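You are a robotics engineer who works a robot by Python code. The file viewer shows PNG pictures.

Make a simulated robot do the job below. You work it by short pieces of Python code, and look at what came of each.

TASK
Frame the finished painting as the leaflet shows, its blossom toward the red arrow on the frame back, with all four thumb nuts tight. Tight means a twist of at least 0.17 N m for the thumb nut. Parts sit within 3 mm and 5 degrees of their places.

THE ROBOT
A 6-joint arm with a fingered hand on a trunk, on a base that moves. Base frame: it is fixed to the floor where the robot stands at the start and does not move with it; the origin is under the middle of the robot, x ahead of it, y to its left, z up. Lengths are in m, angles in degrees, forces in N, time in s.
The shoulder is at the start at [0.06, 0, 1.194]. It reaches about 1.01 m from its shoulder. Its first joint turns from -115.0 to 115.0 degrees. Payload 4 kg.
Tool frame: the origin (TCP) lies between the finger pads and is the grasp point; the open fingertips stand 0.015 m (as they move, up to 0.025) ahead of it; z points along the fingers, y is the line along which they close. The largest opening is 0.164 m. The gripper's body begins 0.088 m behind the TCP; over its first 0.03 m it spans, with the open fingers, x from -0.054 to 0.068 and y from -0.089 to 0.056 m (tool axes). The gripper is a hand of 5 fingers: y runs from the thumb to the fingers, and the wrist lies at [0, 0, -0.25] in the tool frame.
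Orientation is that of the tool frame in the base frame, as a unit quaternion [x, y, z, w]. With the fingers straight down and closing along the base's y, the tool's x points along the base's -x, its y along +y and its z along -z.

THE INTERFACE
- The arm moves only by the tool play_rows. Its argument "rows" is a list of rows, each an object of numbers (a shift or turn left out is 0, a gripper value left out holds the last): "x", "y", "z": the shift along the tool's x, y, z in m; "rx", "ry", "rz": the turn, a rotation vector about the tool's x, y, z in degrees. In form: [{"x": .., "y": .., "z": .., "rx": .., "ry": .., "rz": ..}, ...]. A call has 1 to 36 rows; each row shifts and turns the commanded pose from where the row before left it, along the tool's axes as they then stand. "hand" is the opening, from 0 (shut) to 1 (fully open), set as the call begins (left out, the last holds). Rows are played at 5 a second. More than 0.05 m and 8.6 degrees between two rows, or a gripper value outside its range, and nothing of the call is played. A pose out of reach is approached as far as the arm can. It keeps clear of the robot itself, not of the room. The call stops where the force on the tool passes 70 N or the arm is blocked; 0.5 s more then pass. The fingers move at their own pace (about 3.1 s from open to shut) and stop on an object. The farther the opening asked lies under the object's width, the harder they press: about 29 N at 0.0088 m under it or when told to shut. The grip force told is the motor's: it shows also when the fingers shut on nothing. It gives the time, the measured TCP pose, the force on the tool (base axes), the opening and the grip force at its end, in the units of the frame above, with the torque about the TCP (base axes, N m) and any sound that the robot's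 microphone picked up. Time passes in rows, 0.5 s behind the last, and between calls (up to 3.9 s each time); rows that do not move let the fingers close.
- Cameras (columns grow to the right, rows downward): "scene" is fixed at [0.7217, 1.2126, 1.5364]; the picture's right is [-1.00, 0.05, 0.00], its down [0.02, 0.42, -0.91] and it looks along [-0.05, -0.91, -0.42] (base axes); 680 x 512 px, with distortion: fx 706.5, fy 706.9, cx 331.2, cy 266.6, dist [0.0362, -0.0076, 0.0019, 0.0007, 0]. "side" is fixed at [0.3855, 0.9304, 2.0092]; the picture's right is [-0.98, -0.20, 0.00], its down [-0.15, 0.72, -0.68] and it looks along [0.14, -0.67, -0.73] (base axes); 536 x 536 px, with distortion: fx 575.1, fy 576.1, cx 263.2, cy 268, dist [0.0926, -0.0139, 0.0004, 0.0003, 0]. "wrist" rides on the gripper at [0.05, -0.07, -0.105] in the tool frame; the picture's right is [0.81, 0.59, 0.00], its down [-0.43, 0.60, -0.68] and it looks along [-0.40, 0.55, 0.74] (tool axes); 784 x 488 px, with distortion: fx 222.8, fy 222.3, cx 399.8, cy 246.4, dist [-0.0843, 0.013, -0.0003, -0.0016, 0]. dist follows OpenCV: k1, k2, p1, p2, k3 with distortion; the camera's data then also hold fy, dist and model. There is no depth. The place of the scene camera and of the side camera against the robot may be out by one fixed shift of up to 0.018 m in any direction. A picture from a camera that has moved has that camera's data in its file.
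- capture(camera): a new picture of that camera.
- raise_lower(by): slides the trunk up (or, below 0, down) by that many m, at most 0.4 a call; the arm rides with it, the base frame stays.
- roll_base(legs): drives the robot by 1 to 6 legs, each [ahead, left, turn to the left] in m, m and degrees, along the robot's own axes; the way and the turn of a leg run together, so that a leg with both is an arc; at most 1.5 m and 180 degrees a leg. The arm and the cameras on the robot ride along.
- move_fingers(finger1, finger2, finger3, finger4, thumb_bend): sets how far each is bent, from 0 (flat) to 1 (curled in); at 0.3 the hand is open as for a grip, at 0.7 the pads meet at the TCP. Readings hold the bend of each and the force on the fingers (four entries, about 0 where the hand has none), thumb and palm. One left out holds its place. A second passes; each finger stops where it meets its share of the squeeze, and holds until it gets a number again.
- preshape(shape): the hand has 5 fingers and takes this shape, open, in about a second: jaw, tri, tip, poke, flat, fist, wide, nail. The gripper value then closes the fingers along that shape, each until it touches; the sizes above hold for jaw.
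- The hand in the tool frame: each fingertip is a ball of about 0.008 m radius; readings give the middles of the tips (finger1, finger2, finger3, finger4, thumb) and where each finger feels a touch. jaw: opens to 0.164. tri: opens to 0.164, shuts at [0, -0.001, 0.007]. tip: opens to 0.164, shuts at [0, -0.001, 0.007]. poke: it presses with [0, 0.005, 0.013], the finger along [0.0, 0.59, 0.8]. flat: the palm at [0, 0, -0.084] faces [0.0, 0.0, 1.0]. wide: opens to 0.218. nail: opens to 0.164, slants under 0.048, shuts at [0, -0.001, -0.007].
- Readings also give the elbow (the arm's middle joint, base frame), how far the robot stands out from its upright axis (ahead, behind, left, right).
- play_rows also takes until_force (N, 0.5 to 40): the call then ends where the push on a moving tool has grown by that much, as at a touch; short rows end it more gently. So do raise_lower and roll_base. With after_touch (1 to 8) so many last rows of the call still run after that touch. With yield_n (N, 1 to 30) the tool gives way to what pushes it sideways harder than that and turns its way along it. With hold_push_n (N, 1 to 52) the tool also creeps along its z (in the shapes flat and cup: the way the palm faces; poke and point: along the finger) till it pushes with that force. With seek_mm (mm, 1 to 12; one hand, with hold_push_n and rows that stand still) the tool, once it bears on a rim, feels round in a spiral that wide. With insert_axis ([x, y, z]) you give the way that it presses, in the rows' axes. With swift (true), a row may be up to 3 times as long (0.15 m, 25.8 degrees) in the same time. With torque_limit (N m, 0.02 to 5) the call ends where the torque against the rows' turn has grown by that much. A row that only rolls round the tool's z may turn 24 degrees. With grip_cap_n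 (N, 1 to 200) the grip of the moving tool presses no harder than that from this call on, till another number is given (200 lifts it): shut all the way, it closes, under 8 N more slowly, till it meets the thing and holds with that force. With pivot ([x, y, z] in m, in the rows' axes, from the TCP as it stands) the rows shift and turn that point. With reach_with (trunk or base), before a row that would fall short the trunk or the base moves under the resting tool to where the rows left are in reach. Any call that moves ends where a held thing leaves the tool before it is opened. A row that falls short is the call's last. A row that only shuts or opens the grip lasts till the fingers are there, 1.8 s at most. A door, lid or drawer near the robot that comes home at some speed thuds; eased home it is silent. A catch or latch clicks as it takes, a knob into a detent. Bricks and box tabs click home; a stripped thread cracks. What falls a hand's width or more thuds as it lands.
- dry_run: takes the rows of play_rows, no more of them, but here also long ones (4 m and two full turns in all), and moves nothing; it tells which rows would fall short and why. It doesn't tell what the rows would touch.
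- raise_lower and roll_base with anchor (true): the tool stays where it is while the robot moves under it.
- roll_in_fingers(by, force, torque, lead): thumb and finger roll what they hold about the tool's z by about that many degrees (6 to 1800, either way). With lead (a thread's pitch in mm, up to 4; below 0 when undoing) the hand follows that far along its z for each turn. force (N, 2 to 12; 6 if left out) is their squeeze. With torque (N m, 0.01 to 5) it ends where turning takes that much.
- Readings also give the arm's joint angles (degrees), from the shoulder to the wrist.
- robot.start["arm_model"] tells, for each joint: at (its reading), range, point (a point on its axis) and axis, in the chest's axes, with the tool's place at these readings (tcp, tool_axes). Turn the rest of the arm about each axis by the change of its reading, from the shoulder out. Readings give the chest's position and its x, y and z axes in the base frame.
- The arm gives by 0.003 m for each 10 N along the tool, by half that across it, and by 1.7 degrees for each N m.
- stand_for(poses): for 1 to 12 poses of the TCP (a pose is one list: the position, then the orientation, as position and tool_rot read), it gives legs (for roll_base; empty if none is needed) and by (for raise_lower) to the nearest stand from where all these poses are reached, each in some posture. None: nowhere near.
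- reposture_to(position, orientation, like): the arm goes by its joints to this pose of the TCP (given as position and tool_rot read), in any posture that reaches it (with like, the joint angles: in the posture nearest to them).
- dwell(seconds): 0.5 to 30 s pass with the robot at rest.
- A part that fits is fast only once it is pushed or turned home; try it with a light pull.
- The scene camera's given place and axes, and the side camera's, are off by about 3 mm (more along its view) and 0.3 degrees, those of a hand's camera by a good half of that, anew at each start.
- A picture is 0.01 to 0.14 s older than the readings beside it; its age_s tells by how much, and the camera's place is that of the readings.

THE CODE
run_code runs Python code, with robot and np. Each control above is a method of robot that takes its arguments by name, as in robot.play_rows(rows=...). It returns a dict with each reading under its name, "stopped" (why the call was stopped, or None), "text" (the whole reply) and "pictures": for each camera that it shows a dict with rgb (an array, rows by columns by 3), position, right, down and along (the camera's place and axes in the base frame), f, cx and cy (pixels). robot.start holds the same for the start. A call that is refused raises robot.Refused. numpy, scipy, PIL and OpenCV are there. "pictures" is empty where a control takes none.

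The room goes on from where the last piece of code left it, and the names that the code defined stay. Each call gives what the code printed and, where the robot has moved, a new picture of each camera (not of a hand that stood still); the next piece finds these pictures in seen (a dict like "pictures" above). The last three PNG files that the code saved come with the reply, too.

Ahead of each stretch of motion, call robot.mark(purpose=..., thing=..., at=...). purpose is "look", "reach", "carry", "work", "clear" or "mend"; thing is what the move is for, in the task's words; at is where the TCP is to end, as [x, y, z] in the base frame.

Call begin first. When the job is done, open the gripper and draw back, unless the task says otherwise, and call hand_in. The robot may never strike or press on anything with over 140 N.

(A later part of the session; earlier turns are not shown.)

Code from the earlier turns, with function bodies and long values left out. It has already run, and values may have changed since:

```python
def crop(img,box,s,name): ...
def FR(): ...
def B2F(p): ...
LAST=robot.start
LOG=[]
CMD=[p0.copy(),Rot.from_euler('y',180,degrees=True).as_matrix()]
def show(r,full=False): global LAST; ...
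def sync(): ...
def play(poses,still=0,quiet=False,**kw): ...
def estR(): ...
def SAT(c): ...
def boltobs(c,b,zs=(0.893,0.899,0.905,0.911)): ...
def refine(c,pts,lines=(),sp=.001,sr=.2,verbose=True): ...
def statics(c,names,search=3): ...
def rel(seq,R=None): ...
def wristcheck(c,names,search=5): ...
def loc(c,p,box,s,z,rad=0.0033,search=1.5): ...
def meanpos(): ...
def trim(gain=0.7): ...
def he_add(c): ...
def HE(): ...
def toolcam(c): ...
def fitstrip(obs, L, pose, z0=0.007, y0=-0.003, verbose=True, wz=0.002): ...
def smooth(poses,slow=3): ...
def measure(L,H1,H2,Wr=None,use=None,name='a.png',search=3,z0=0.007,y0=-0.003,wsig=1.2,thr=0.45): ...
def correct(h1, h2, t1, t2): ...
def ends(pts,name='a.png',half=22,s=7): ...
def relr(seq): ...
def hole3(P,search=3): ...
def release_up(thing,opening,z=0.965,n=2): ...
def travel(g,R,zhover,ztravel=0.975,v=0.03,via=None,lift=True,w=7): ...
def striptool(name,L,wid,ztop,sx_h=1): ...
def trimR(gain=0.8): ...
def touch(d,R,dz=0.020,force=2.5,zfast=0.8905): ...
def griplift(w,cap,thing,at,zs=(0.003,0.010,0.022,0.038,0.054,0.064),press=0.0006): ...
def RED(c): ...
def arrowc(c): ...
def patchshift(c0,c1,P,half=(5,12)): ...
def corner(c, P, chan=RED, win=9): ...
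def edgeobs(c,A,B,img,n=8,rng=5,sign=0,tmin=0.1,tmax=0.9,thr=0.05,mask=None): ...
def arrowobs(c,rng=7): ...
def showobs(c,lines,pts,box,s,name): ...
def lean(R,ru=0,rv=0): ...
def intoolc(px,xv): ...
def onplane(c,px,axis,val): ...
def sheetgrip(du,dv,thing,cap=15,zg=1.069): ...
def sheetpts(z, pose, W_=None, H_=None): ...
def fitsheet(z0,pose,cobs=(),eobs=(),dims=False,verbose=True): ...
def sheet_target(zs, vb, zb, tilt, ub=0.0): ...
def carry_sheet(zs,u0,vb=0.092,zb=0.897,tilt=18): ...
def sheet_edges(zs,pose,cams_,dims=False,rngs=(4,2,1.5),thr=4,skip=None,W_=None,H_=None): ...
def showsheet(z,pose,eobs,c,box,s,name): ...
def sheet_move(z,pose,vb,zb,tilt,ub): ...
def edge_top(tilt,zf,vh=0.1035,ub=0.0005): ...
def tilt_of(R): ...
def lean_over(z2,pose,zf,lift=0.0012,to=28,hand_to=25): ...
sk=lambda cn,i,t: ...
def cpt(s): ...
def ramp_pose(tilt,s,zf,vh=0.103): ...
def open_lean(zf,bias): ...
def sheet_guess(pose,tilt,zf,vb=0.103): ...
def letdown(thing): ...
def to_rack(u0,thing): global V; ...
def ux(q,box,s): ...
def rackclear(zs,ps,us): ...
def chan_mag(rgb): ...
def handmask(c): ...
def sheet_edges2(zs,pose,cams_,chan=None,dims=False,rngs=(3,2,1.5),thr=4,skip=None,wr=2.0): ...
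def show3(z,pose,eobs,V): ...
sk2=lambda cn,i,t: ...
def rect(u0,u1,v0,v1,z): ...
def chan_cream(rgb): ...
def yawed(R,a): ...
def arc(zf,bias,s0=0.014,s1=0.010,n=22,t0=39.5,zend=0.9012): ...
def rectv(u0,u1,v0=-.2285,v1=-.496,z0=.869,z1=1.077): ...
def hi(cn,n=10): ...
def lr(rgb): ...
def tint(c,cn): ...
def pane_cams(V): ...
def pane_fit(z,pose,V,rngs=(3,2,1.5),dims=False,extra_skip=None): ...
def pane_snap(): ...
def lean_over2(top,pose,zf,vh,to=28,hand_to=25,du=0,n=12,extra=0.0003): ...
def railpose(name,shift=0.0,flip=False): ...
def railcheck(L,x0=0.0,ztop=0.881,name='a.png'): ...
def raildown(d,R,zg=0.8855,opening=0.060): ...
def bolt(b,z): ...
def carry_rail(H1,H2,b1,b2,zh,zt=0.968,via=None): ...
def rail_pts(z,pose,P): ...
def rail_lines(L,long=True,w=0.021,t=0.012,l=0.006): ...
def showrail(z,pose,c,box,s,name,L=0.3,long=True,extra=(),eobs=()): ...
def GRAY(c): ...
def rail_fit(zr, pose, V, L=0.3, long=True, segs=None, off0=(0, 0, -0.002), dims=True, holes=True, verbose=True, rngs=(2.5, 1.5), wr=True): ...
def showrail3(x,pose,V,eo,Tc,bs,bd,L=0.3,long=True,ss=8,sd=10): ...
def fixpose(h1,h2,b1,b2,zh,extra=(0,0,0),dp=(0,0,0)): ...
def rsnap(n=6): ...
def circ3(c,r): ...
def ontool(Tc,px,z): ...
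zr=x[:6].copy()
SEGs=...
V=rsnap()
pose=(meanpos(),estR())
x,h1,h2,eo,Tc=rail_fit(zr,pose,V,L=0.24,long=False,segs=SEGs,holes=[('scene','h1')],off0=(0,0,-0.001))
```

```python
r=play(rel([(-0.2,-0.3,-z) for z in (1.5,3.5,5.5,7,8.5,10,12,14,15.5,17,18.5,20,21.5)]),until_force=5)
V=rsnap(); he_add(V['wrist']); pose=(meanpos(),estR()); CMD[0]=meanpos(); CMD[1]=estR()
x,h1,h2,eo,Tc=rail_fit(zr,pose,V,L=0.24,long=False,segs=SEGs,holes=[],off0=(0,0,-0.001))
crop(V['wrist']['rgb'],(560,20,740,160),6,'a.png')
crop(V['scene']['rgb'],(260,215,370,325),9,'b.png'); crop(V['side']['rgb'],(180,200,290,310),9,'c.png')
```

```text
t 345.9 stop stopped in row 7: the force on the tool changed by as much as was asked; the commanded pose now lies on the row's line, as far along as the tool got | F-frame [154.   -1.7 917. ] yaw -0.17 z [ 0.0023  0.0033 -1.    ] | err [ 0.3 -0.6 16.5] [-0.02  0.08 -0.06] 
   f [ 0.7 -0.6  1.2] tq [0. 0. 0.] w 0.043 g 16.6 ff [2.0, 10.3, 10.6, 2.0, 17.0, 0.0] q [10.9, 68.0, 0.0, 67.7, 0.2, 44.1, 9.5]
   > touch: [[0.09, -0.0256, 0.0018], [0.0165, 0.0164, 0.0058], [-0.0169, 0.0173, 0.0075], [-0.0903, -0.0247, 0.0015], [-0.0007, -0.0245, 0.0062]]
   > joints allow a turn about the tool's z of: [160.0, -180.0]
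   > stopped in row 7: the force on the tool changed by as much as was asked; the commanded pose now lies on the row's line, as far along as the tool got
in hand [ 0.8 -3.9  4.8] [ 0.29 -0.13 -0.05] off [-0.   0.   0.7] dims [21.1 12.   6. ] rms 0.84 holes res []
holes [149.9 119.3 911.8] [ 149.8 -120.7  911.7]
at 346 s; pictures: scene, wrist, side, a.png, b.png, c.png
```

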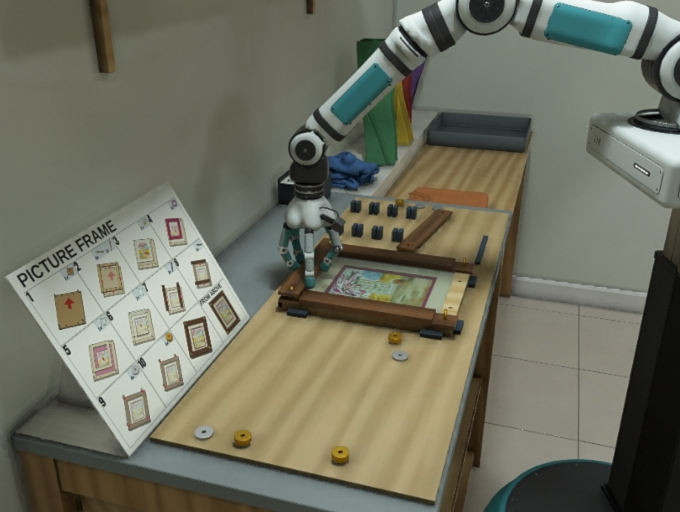

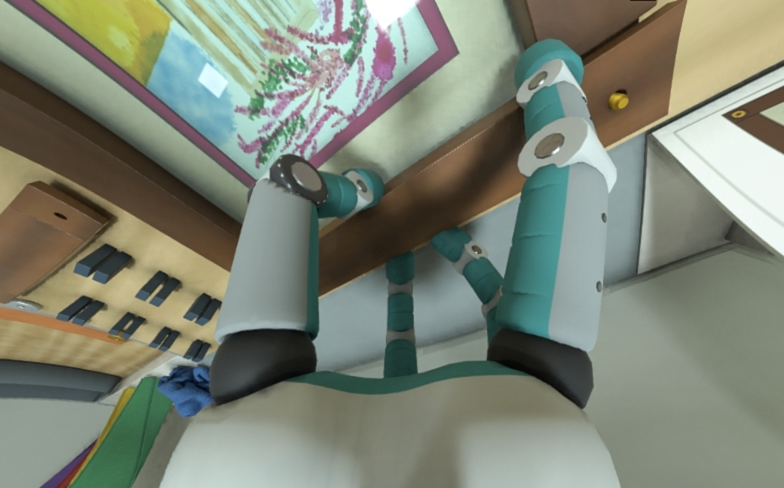

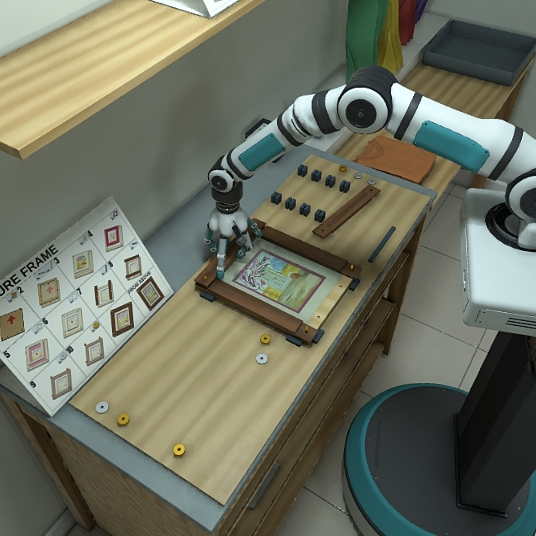

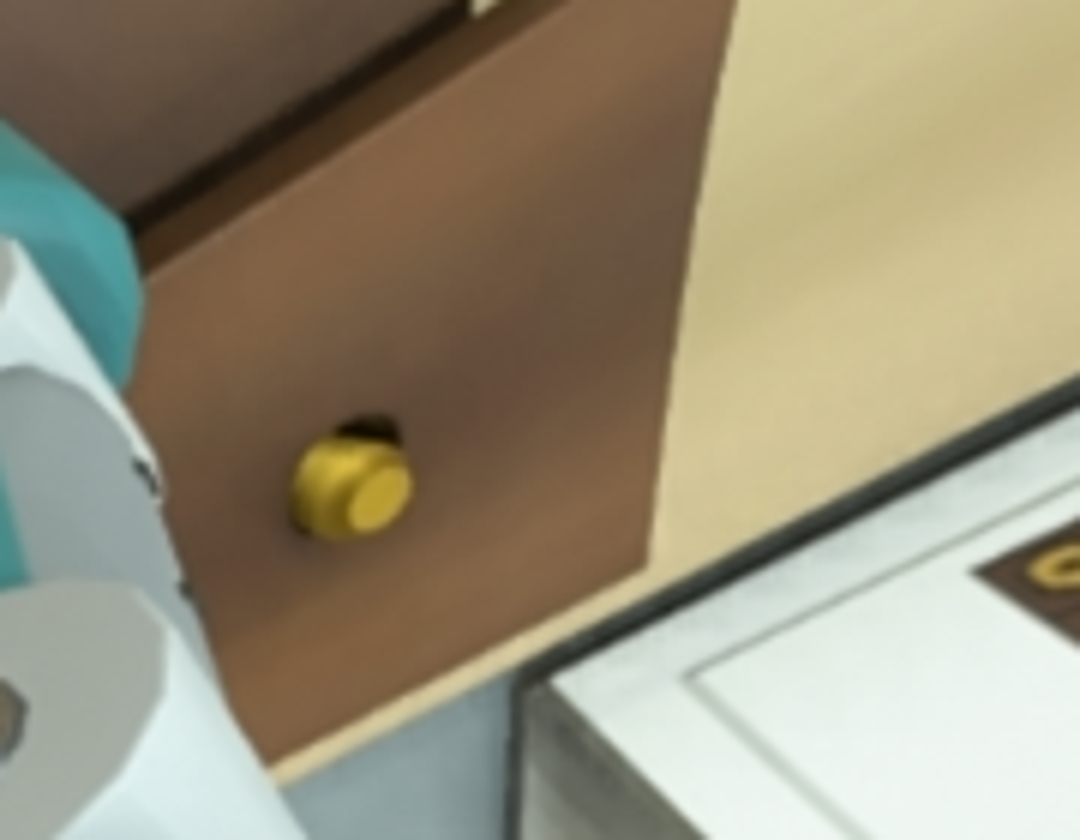

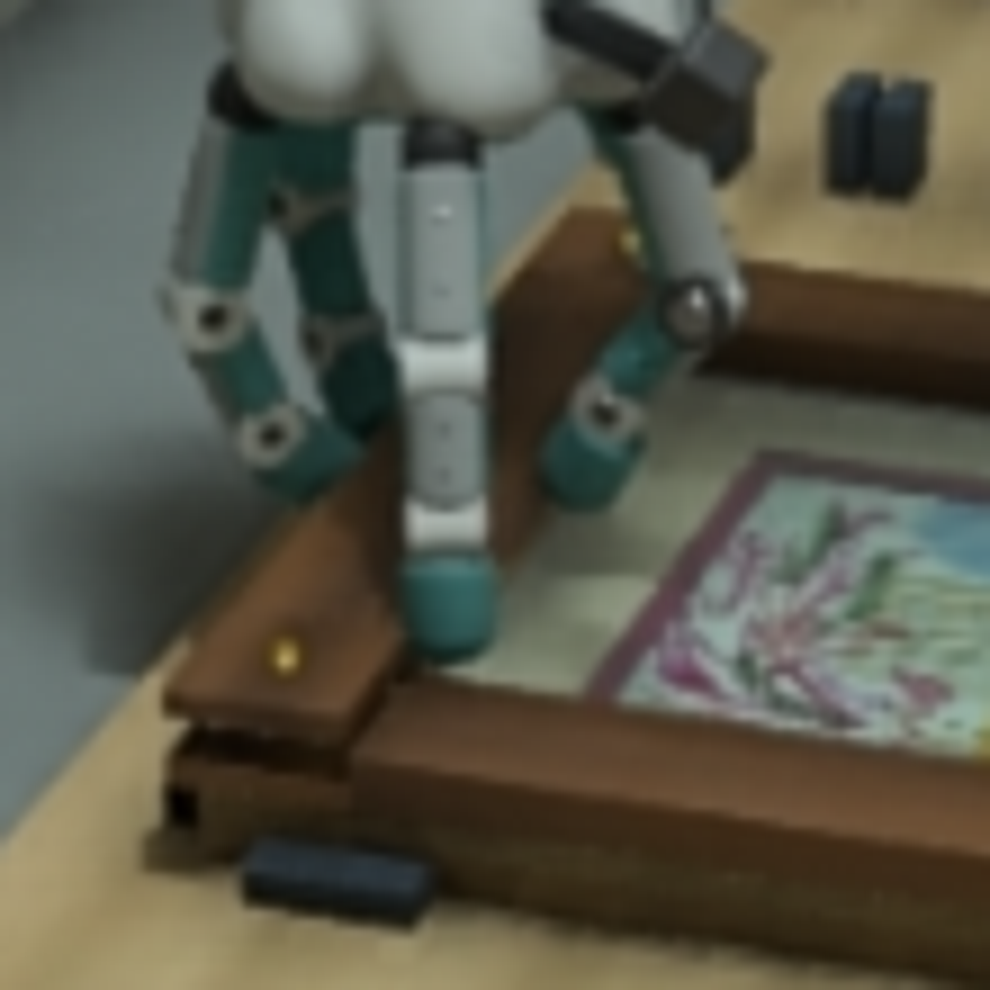

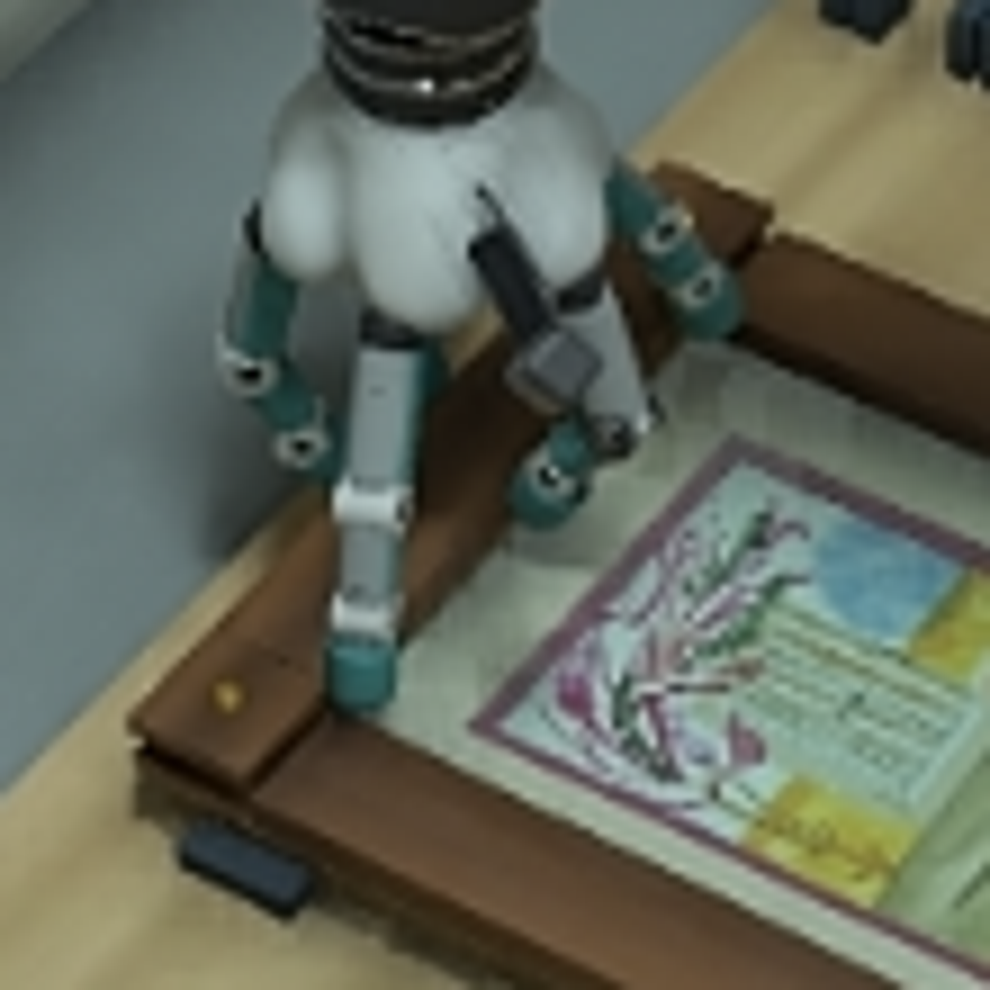

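```python
r=play(rel([(0.15*i,-0.2*i,0) for i in range(1,5)]),still=7,hold_push_n=2); sync()
V=rsnap(); he_add(V['wrist']); pose=(meanpos(),estR()); CMD[0]=meanpos(); CMD[1]=estR()
x,h1,h2,eo,Tc=rail_fit(zr,pose,V,L=0.24,long=False,segs=SEGs,holes=[],off0=(0,0,-0.001))
crop(V['wrist']['rgb'],(560,20,740,160),6,'a.png')
crop(V['scene']['rgb'],(260,215,370,325),9,'b.png')
```

```text
t 348.2 stop None | F-frame [154.3  -1.6 914.4] yaw -0.01 z [ 0.0033 -0.0023 -1.    ] | err [-0.   0.7 -1.5] [-0.29 -0.09  0.07] 
   f [-0.7  1.   0.9] tq [-0.162  0.003 -0.06 ] w 0.043 g 16.5 ff [2.0, 10.0, 10.7, 2.2, 17.0, 0.0] q [10.9, 68.2, 0.0, 67.5, 0.0, 44.1, 9.8]
   > mean force: [0.02, 0.57, 0.39]
   > touch: [[0.0899, -0.0242, 0.0026], [0.0176, 0.0177, 0.0057], [-0.0171, 0.0173, 0.0073], [-0.0894, -0.0252, 0.0007], [-0.0004, -0.0253, 0.0058]]
   > joints allow a turn about the tool's z of: [160.0, -180.0]
in hand [ 0.6 -4.1  4.5] [ 0.37 -0.65 -0.05] off [ 0.  -0.5  0.5] dims [21. 12.  6.] rms 0.68 holes res []
holes [150.1 118.5 908.5] [ 150.  -121.5  911.5]
at 348 s; pictures: scene, wrist, side, a.png, b.png
```

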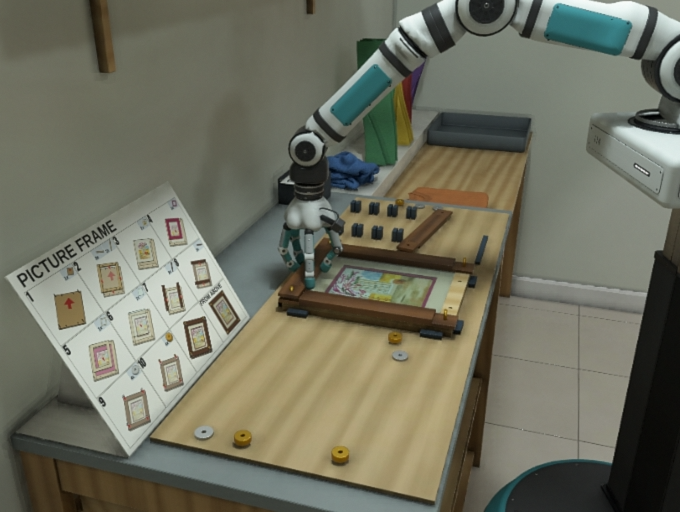

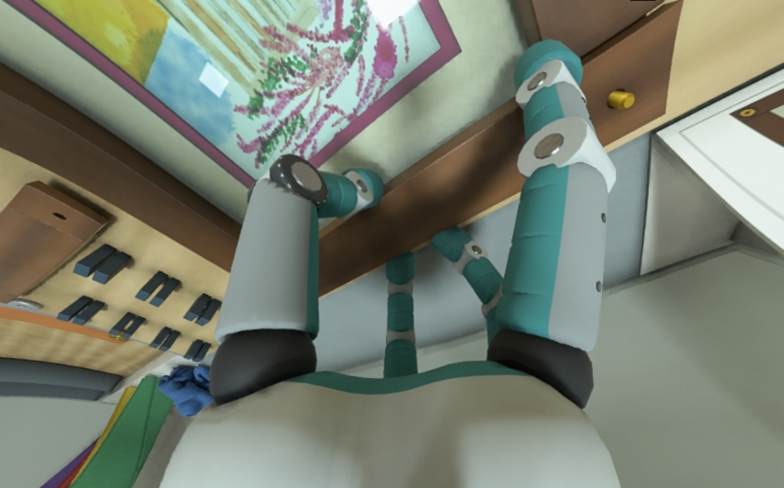

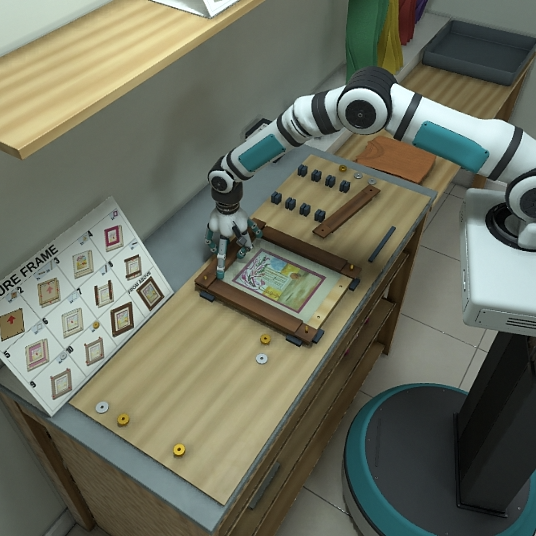

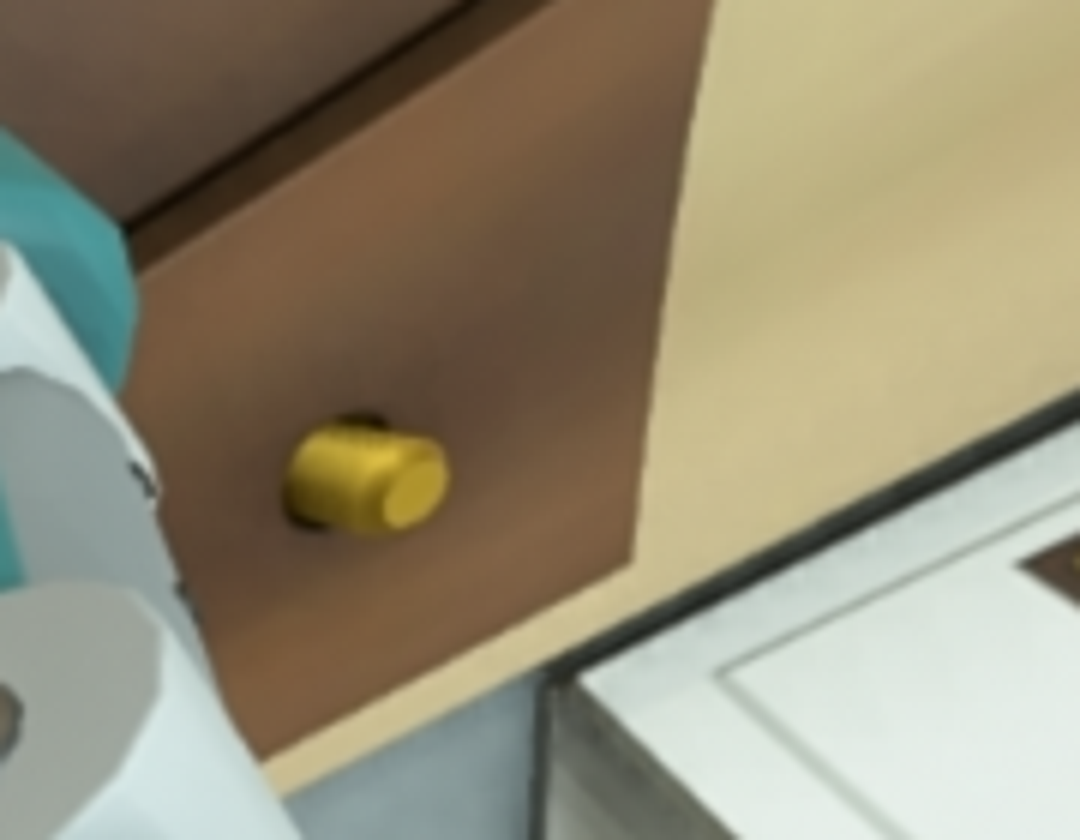

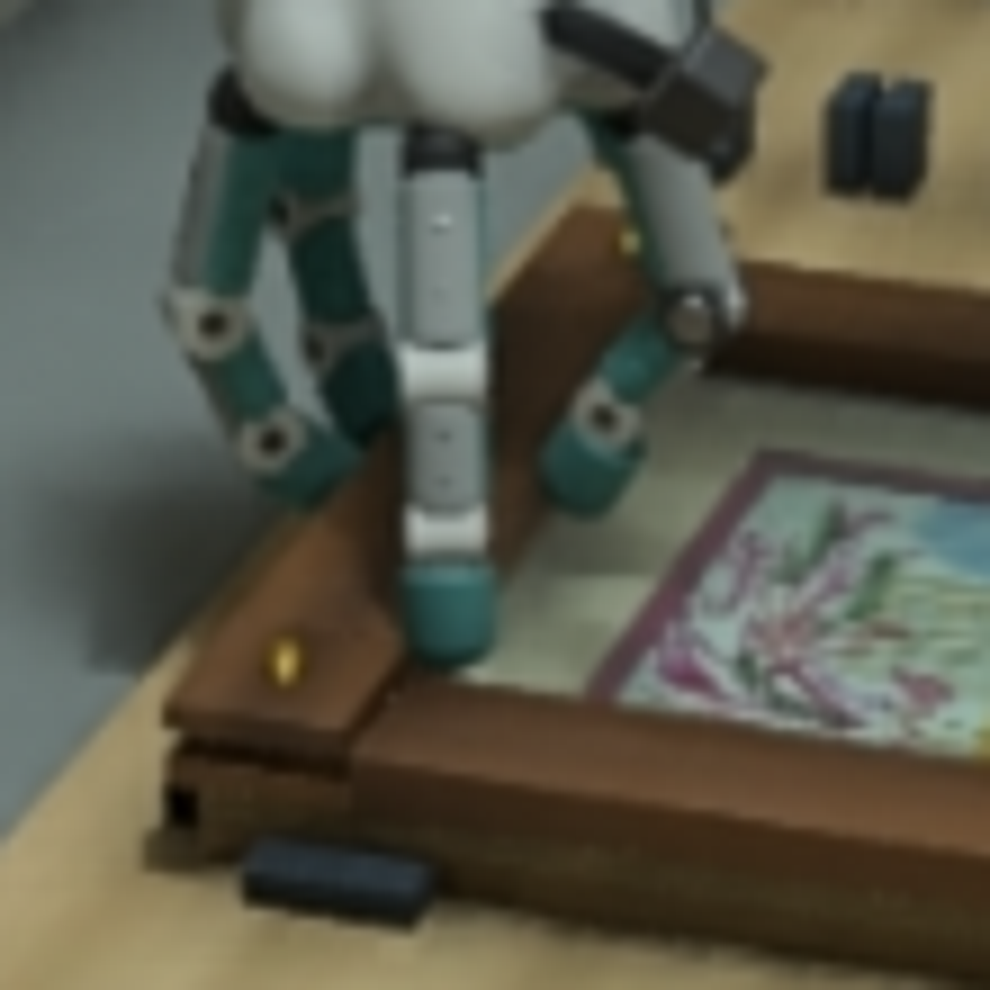

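```python
r=play(relr([(-0.15*i,0.07*i,0,0,0,-0.03*i) for i in range(1,5)]),still=8,hold_push_n=2); sync()
V=rsnap(); he_add(V['wrist']); pose=(meanpos(),estR()); CMD[0]=meanpos(); CMD[1]=estR()
x,h1,h2,eo,Tc=rail_fit(zr,pose,V,L=0.24,long=False,segs=SEGs,holes=[],off0=(0,0,-0.001))
crop(V['wrist']['rgb'],(560,20,740,160),6,'a.png')
crop(V['scene']['rgb'],(260,215,370,325),9,'b.png')
```

```text
t 350.9 stop None | F-frame [154.4  -1.  914.5] yaw -0.01 z [ 0.0028  0.0005 -1.    ] | err [0.9 0.4 0.5] [ 0.1  -0.03  0.18] 
   f [ 0.2 -0.3  2.5] tq [-0.077  0.035 -0.03 ] w 0.043 g 15.7 ff [2.8, 10.0, 10.9, 2.0, 16.9, 0.1] q [10.8, 68.2, 0.0, 67.5, 0.1, 44.1, 9.7]
   > mean force: [-0.13, -0.59, 1.01]
   > touch: [[0.0929, -0.0272, 0.0063], [0.0172, 0.0173, 0.0056], [-0.0165, 0.0167, 0.0071], [-0.0887, -0.0251, 0.001], [0.0009, -0.0257, 0.0058]]
   > joints allow a turn about the tool's z of: [160.0, -180.0]
in hand [ 0.4 -4.1  4.4] [ 0.52 -0.88 -0.05] off [-0.1 -0.4  0.2] dims [21. 12.  6.] rms 0.69 holes res []
holes [149.7 119.2 908.3] [ 149.9 -120.7  911.7]
at 351 s; pictures: scene, wrist, side, a.png, b.png
```

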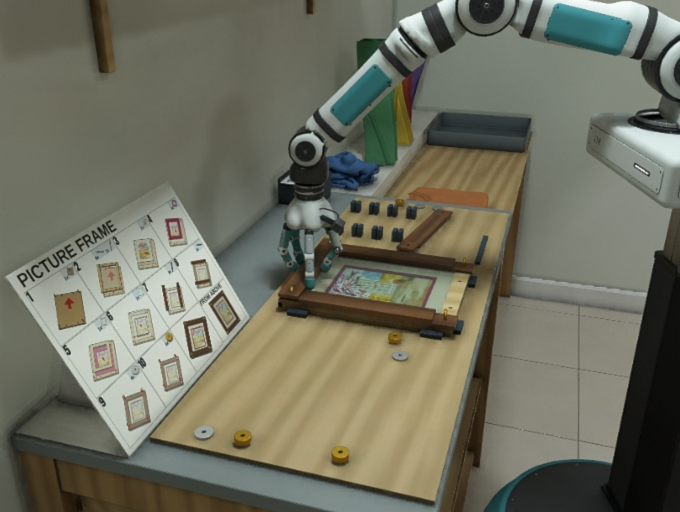

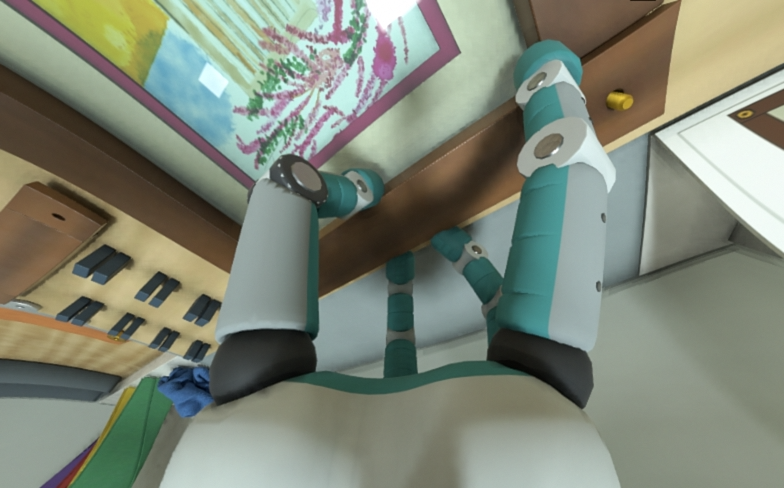

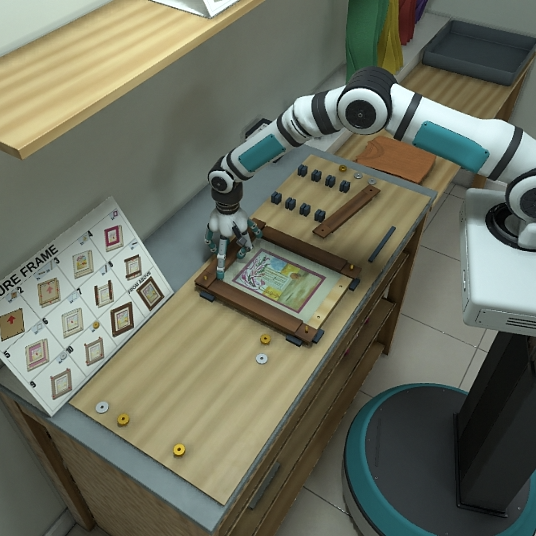

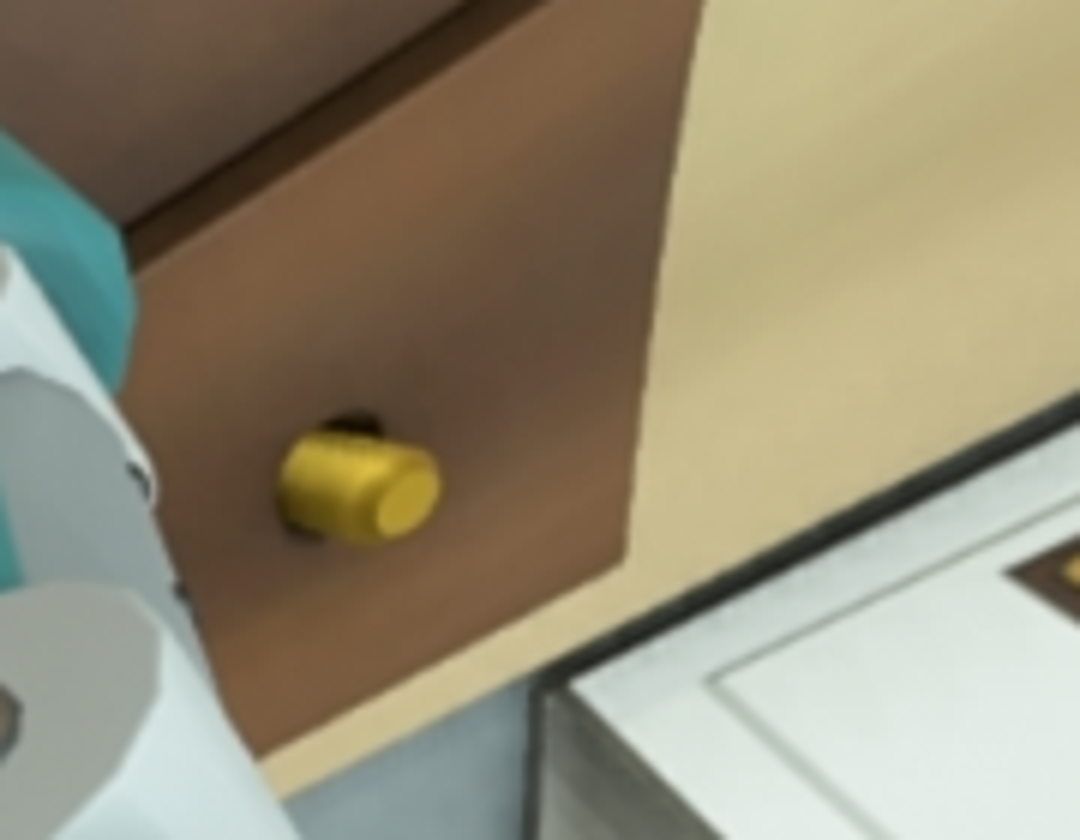

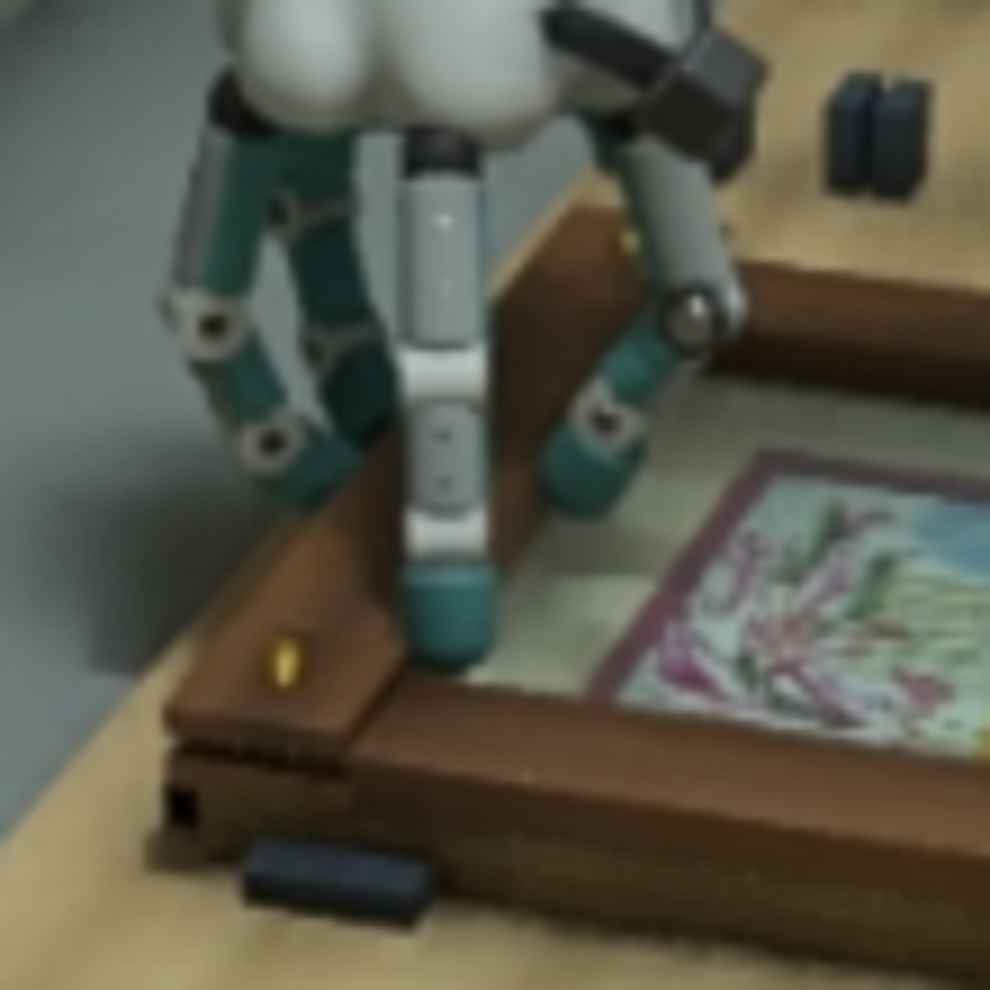

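```python
print(LAST['bend'],LAST['fingertips']); print(FR())
for L_ in LOG[-14:]: print(L_['clock'],L_['shape'],L_['width'],L_['bend'],L_['fingertips'][0])
```

```text
[0.26, 0.61, 0.6, 0.25, 0.59] [[0.0897, -0.0317, 0.0044], [0.0173, 0.0223, 0.0054], [-0.0173, 0.0216, 0.0077], [-0.0907, -0.0322, 0.0037], [-0.0005, -0.0299, 0.0062]]
[[ 0.935   0.3545  0.    ]
 [-0.3545  0.935  -0.    ]
 [-0.      0.      1.    ]]
315.7 tri 0.0486 [0.26, 0.6, 0.6, 0.26, 0.58] [0.0903, -0.0313, 0.0041]
317.4 tri 0.0479 [0.27, 0.6, 0.6, 0.26, 0.59] [0.0889, -0.0302, 0.0044]
320.5 tri 0.0479 [0.27, 0.6, 0.6, 0.26, 0.59] [0.0889, -0.0302, 0.0044]
322.0 tri 0.0592 [0.24, 0.57, 0.56, 0.24, 0.56] [0.0926, -0.0312, 0.0024]
327.5 tri 0.0606 [0.0, 0.55, 0.55, 0.0, 0.55] [0.1113, -0.0368, -0.0115]
329.9 tri 0.0606 [0.0, 0.55, 0.55, 0.0, 0.55] [0.1113, -0.0368, -0.0115]
333.0 tri 0.0434 [0.25, 0.61, 0.61, 0.25, 0.59] [0.091, -0.0308, 0.0034]
338.2 tri 0.0429 [0.25, 0.61, 0.6, 0.25, 0.59] [0.0899, -0.0316, 0.0041]
339.7 tri 0.0429 [0.25, 0.61, 0.6, 0.25, 0.59] [0.09, -0.0328, 0.0037]
341.5 tri 0.0429 [0.25, 0.61, 0.6, 0.25, 0.59] [0.09, -0.0328, 0.0037]
344.0 tri 0.0429 [0.25, 0.61, 0.6, 0.25, 0.59] [0.09, -0.0328, 0.0037]
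345.9 tri 0.043 [0.25, 0.61, 0.6, 0.25, 0.59] [0.09, -0.0328, 0.0037]
348.2 tri 0.043 [0.26, 0.61, 0.6, 0.25, 0.59] [0.0897, -0.0317, 0.0044]
350.9 tri 0.043 [0.26, 0.61, 0.6, 0.25, 0.59] [0.0897, -0.0317, 0.0044]
at 351 s; pictures: none, as the robot has not moved
```

```python
r=show(robot.move_fingers(finger1=0.05,finger4=0.05)); print(r['bend'],r['fingertips'])
V=rsnap(); pose=(meanpos(),estR()); CMD[0]=meanpos(); CMD[1]=estR()
SEGs2=[('wrist','ft',list(np.linspace(0.12,0.7,8))),('wrist','nt',list(np.linspace(0.55,0.8,5)))]+[s for s in SEGs if s[0]!='wrist']
x,h1,h2,eo,Tc=rail_fit(x[:6],pose,V,L=0.24,long=False,segs=SEGs2,holes=[],off0=(0,0,-0.001))
crop(V['scene']['rgb'],(260,215,370,325),9,'b.png'); crop(V['side']['rgb'],(180,200,290,310),9,'c.png')
```

```text
t 351.9 stop None | F-frame [152.6  -0.  912.2] yaw -0.01 z [-0.0005  0.0028 -1.    ] | err [-1.3  0.7 -1.9] [0.11 0.15 0.  ] 
   f [-0.4 -0.1 -0.5] tq [ 0.035 -0.008 -0.04 ] w 0.0942 g 16.8 ff [0.1, 8.2, 8.4, 0.0, 16.8, 0.0] q [10.9, 68.3, 0.0, 67.5, 0.3, 43.9, 9.5]
   > mean force: [-0.36, -0.8, -0.18]
   > touch: [-, [0.0171, 0.0167, 0.0066], [-0.0167, 0.0173, 0.0069], -, [-0.0001, -0.025, 0.0062]]
[0.1, 0.6, 0.6, 0.09, 0.59] [[0.1088, -0.0364, -0.0074], [0.0171, 0.0227, 0.0054], [-0.0173, 0.0216, 0.0077], [-0.1087, -0.038, -0.0082], [-0.0005, -0.0299, 0.0062]]
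in hand [-1.5 -3.8  5. ] [ 0.33 -0.38 -0.04] off [ 0.8 -0.1  0.3] dims [21. 12.  6.] rms 0.72 holes res []
holes [150.3 118.  907.2] [ 150.4 -122.   908. ]
at 352 s; pictures: scene, wrist, side, b.png, c.png
```

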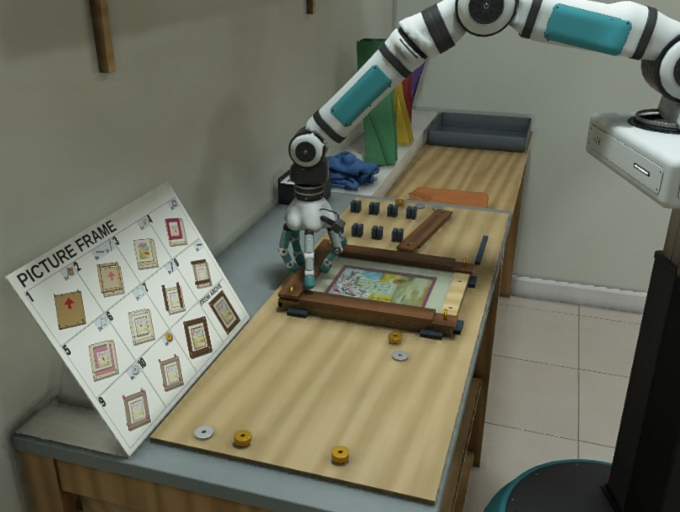

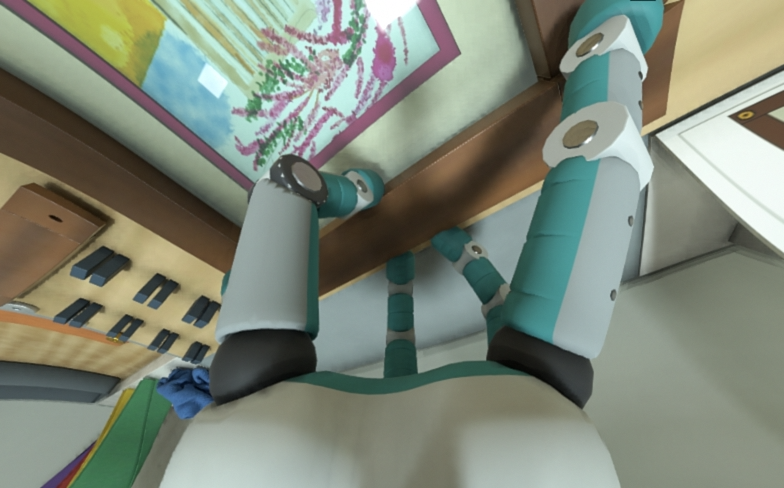

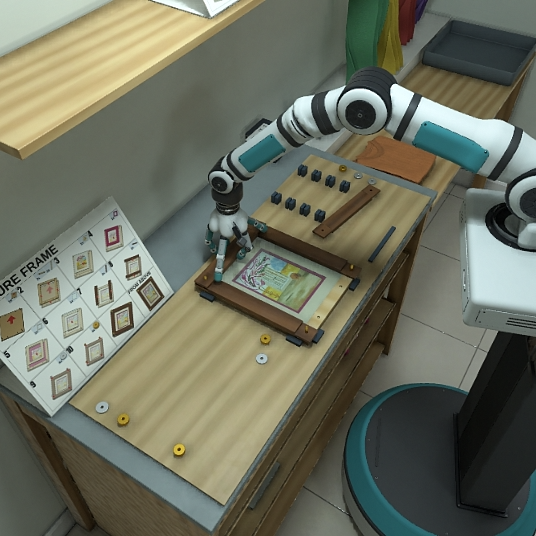

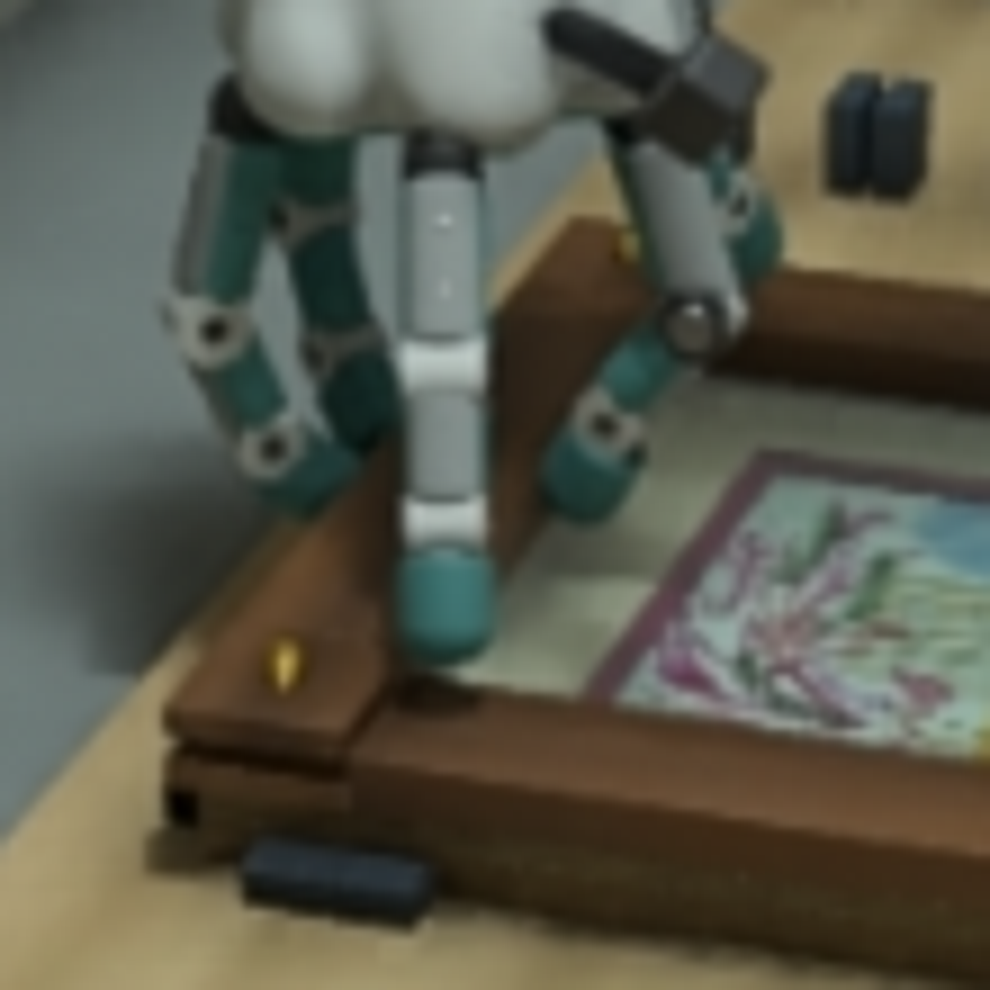

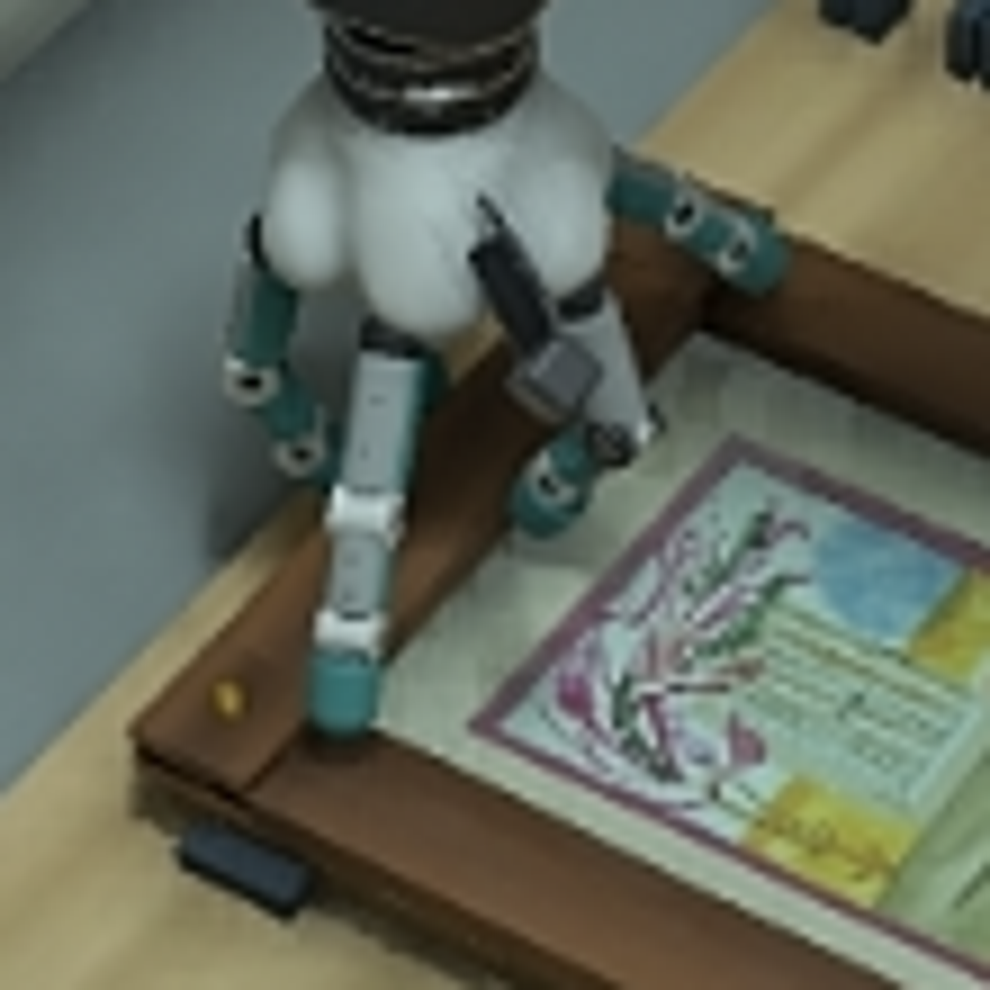

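```python
r=play(rel([(0,-0.2,-z) for z in (1,2.2,3.5,4.8,6,7.2,8.4,9.6,11)]),until_force=6)
V=rsnap(); pose=(meanpos(),estR()); CMD[0]=meanpos(); CMD[1]=estR()
x,h1,h2,eo,Tc=rail_fit(x[:6],pose,V,L=0.24,long=False,segs=SEGs2,holes=[],off0=(0,0,-0.001))
crop(V['scene']['rgb'],(260,215,370,325),9,'b.png'); crop(V['side']['rgb'],(180,200,290,310),9,'c.png')
```

```text
t 354.3 stop stopped in row 9: the force on the tool changed by as much as was asked; the commanded pose now lies on the row's line, as far along as the tool got | F-frame [154.4  -1.2 906.6] yaw -0.01 z [ 0.0023  0.0033 -1.    ] | err [ 1.  -0.6  5.3] [ 0.01 -0.08  0.02] 
   f [-0.5 -0.1  1. ] tq [-0.027 -0.042 -0.04 ] w 0.0962 g 17.3 ff [0.0, 8.8, 8.6, 0.0, 17.5, 0.0] q [10.9, 69.2, 0.0, 66.9, 0.2, 43.6, 9.5]
   > touch: [-, [0.0173, 0.0169, 0.0055], [-0.017, 0.0161, 0.0067], -, [0.0004, -0.025, 0.0059]]
   > joints allow a turn about the tool's z of: [160.0, -180.0]
   > stopped in row 9: the force on the tool changed by as much as was asked; the commanded pose now lies on the row's line, as far along as the tool got
in hand [-2.4 -3.2  6. ] [-0.13 -0.04  0.27] off [ 0.1 -0.1  0.4] dims [21.3 12.   6. ] rms 0.8 holes res []
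holes [151.7 116.4 900.8] [ 150.6 -123.6  900.3]
at 354 s; pictures: scene, wrist, side, b.png, c.png
```

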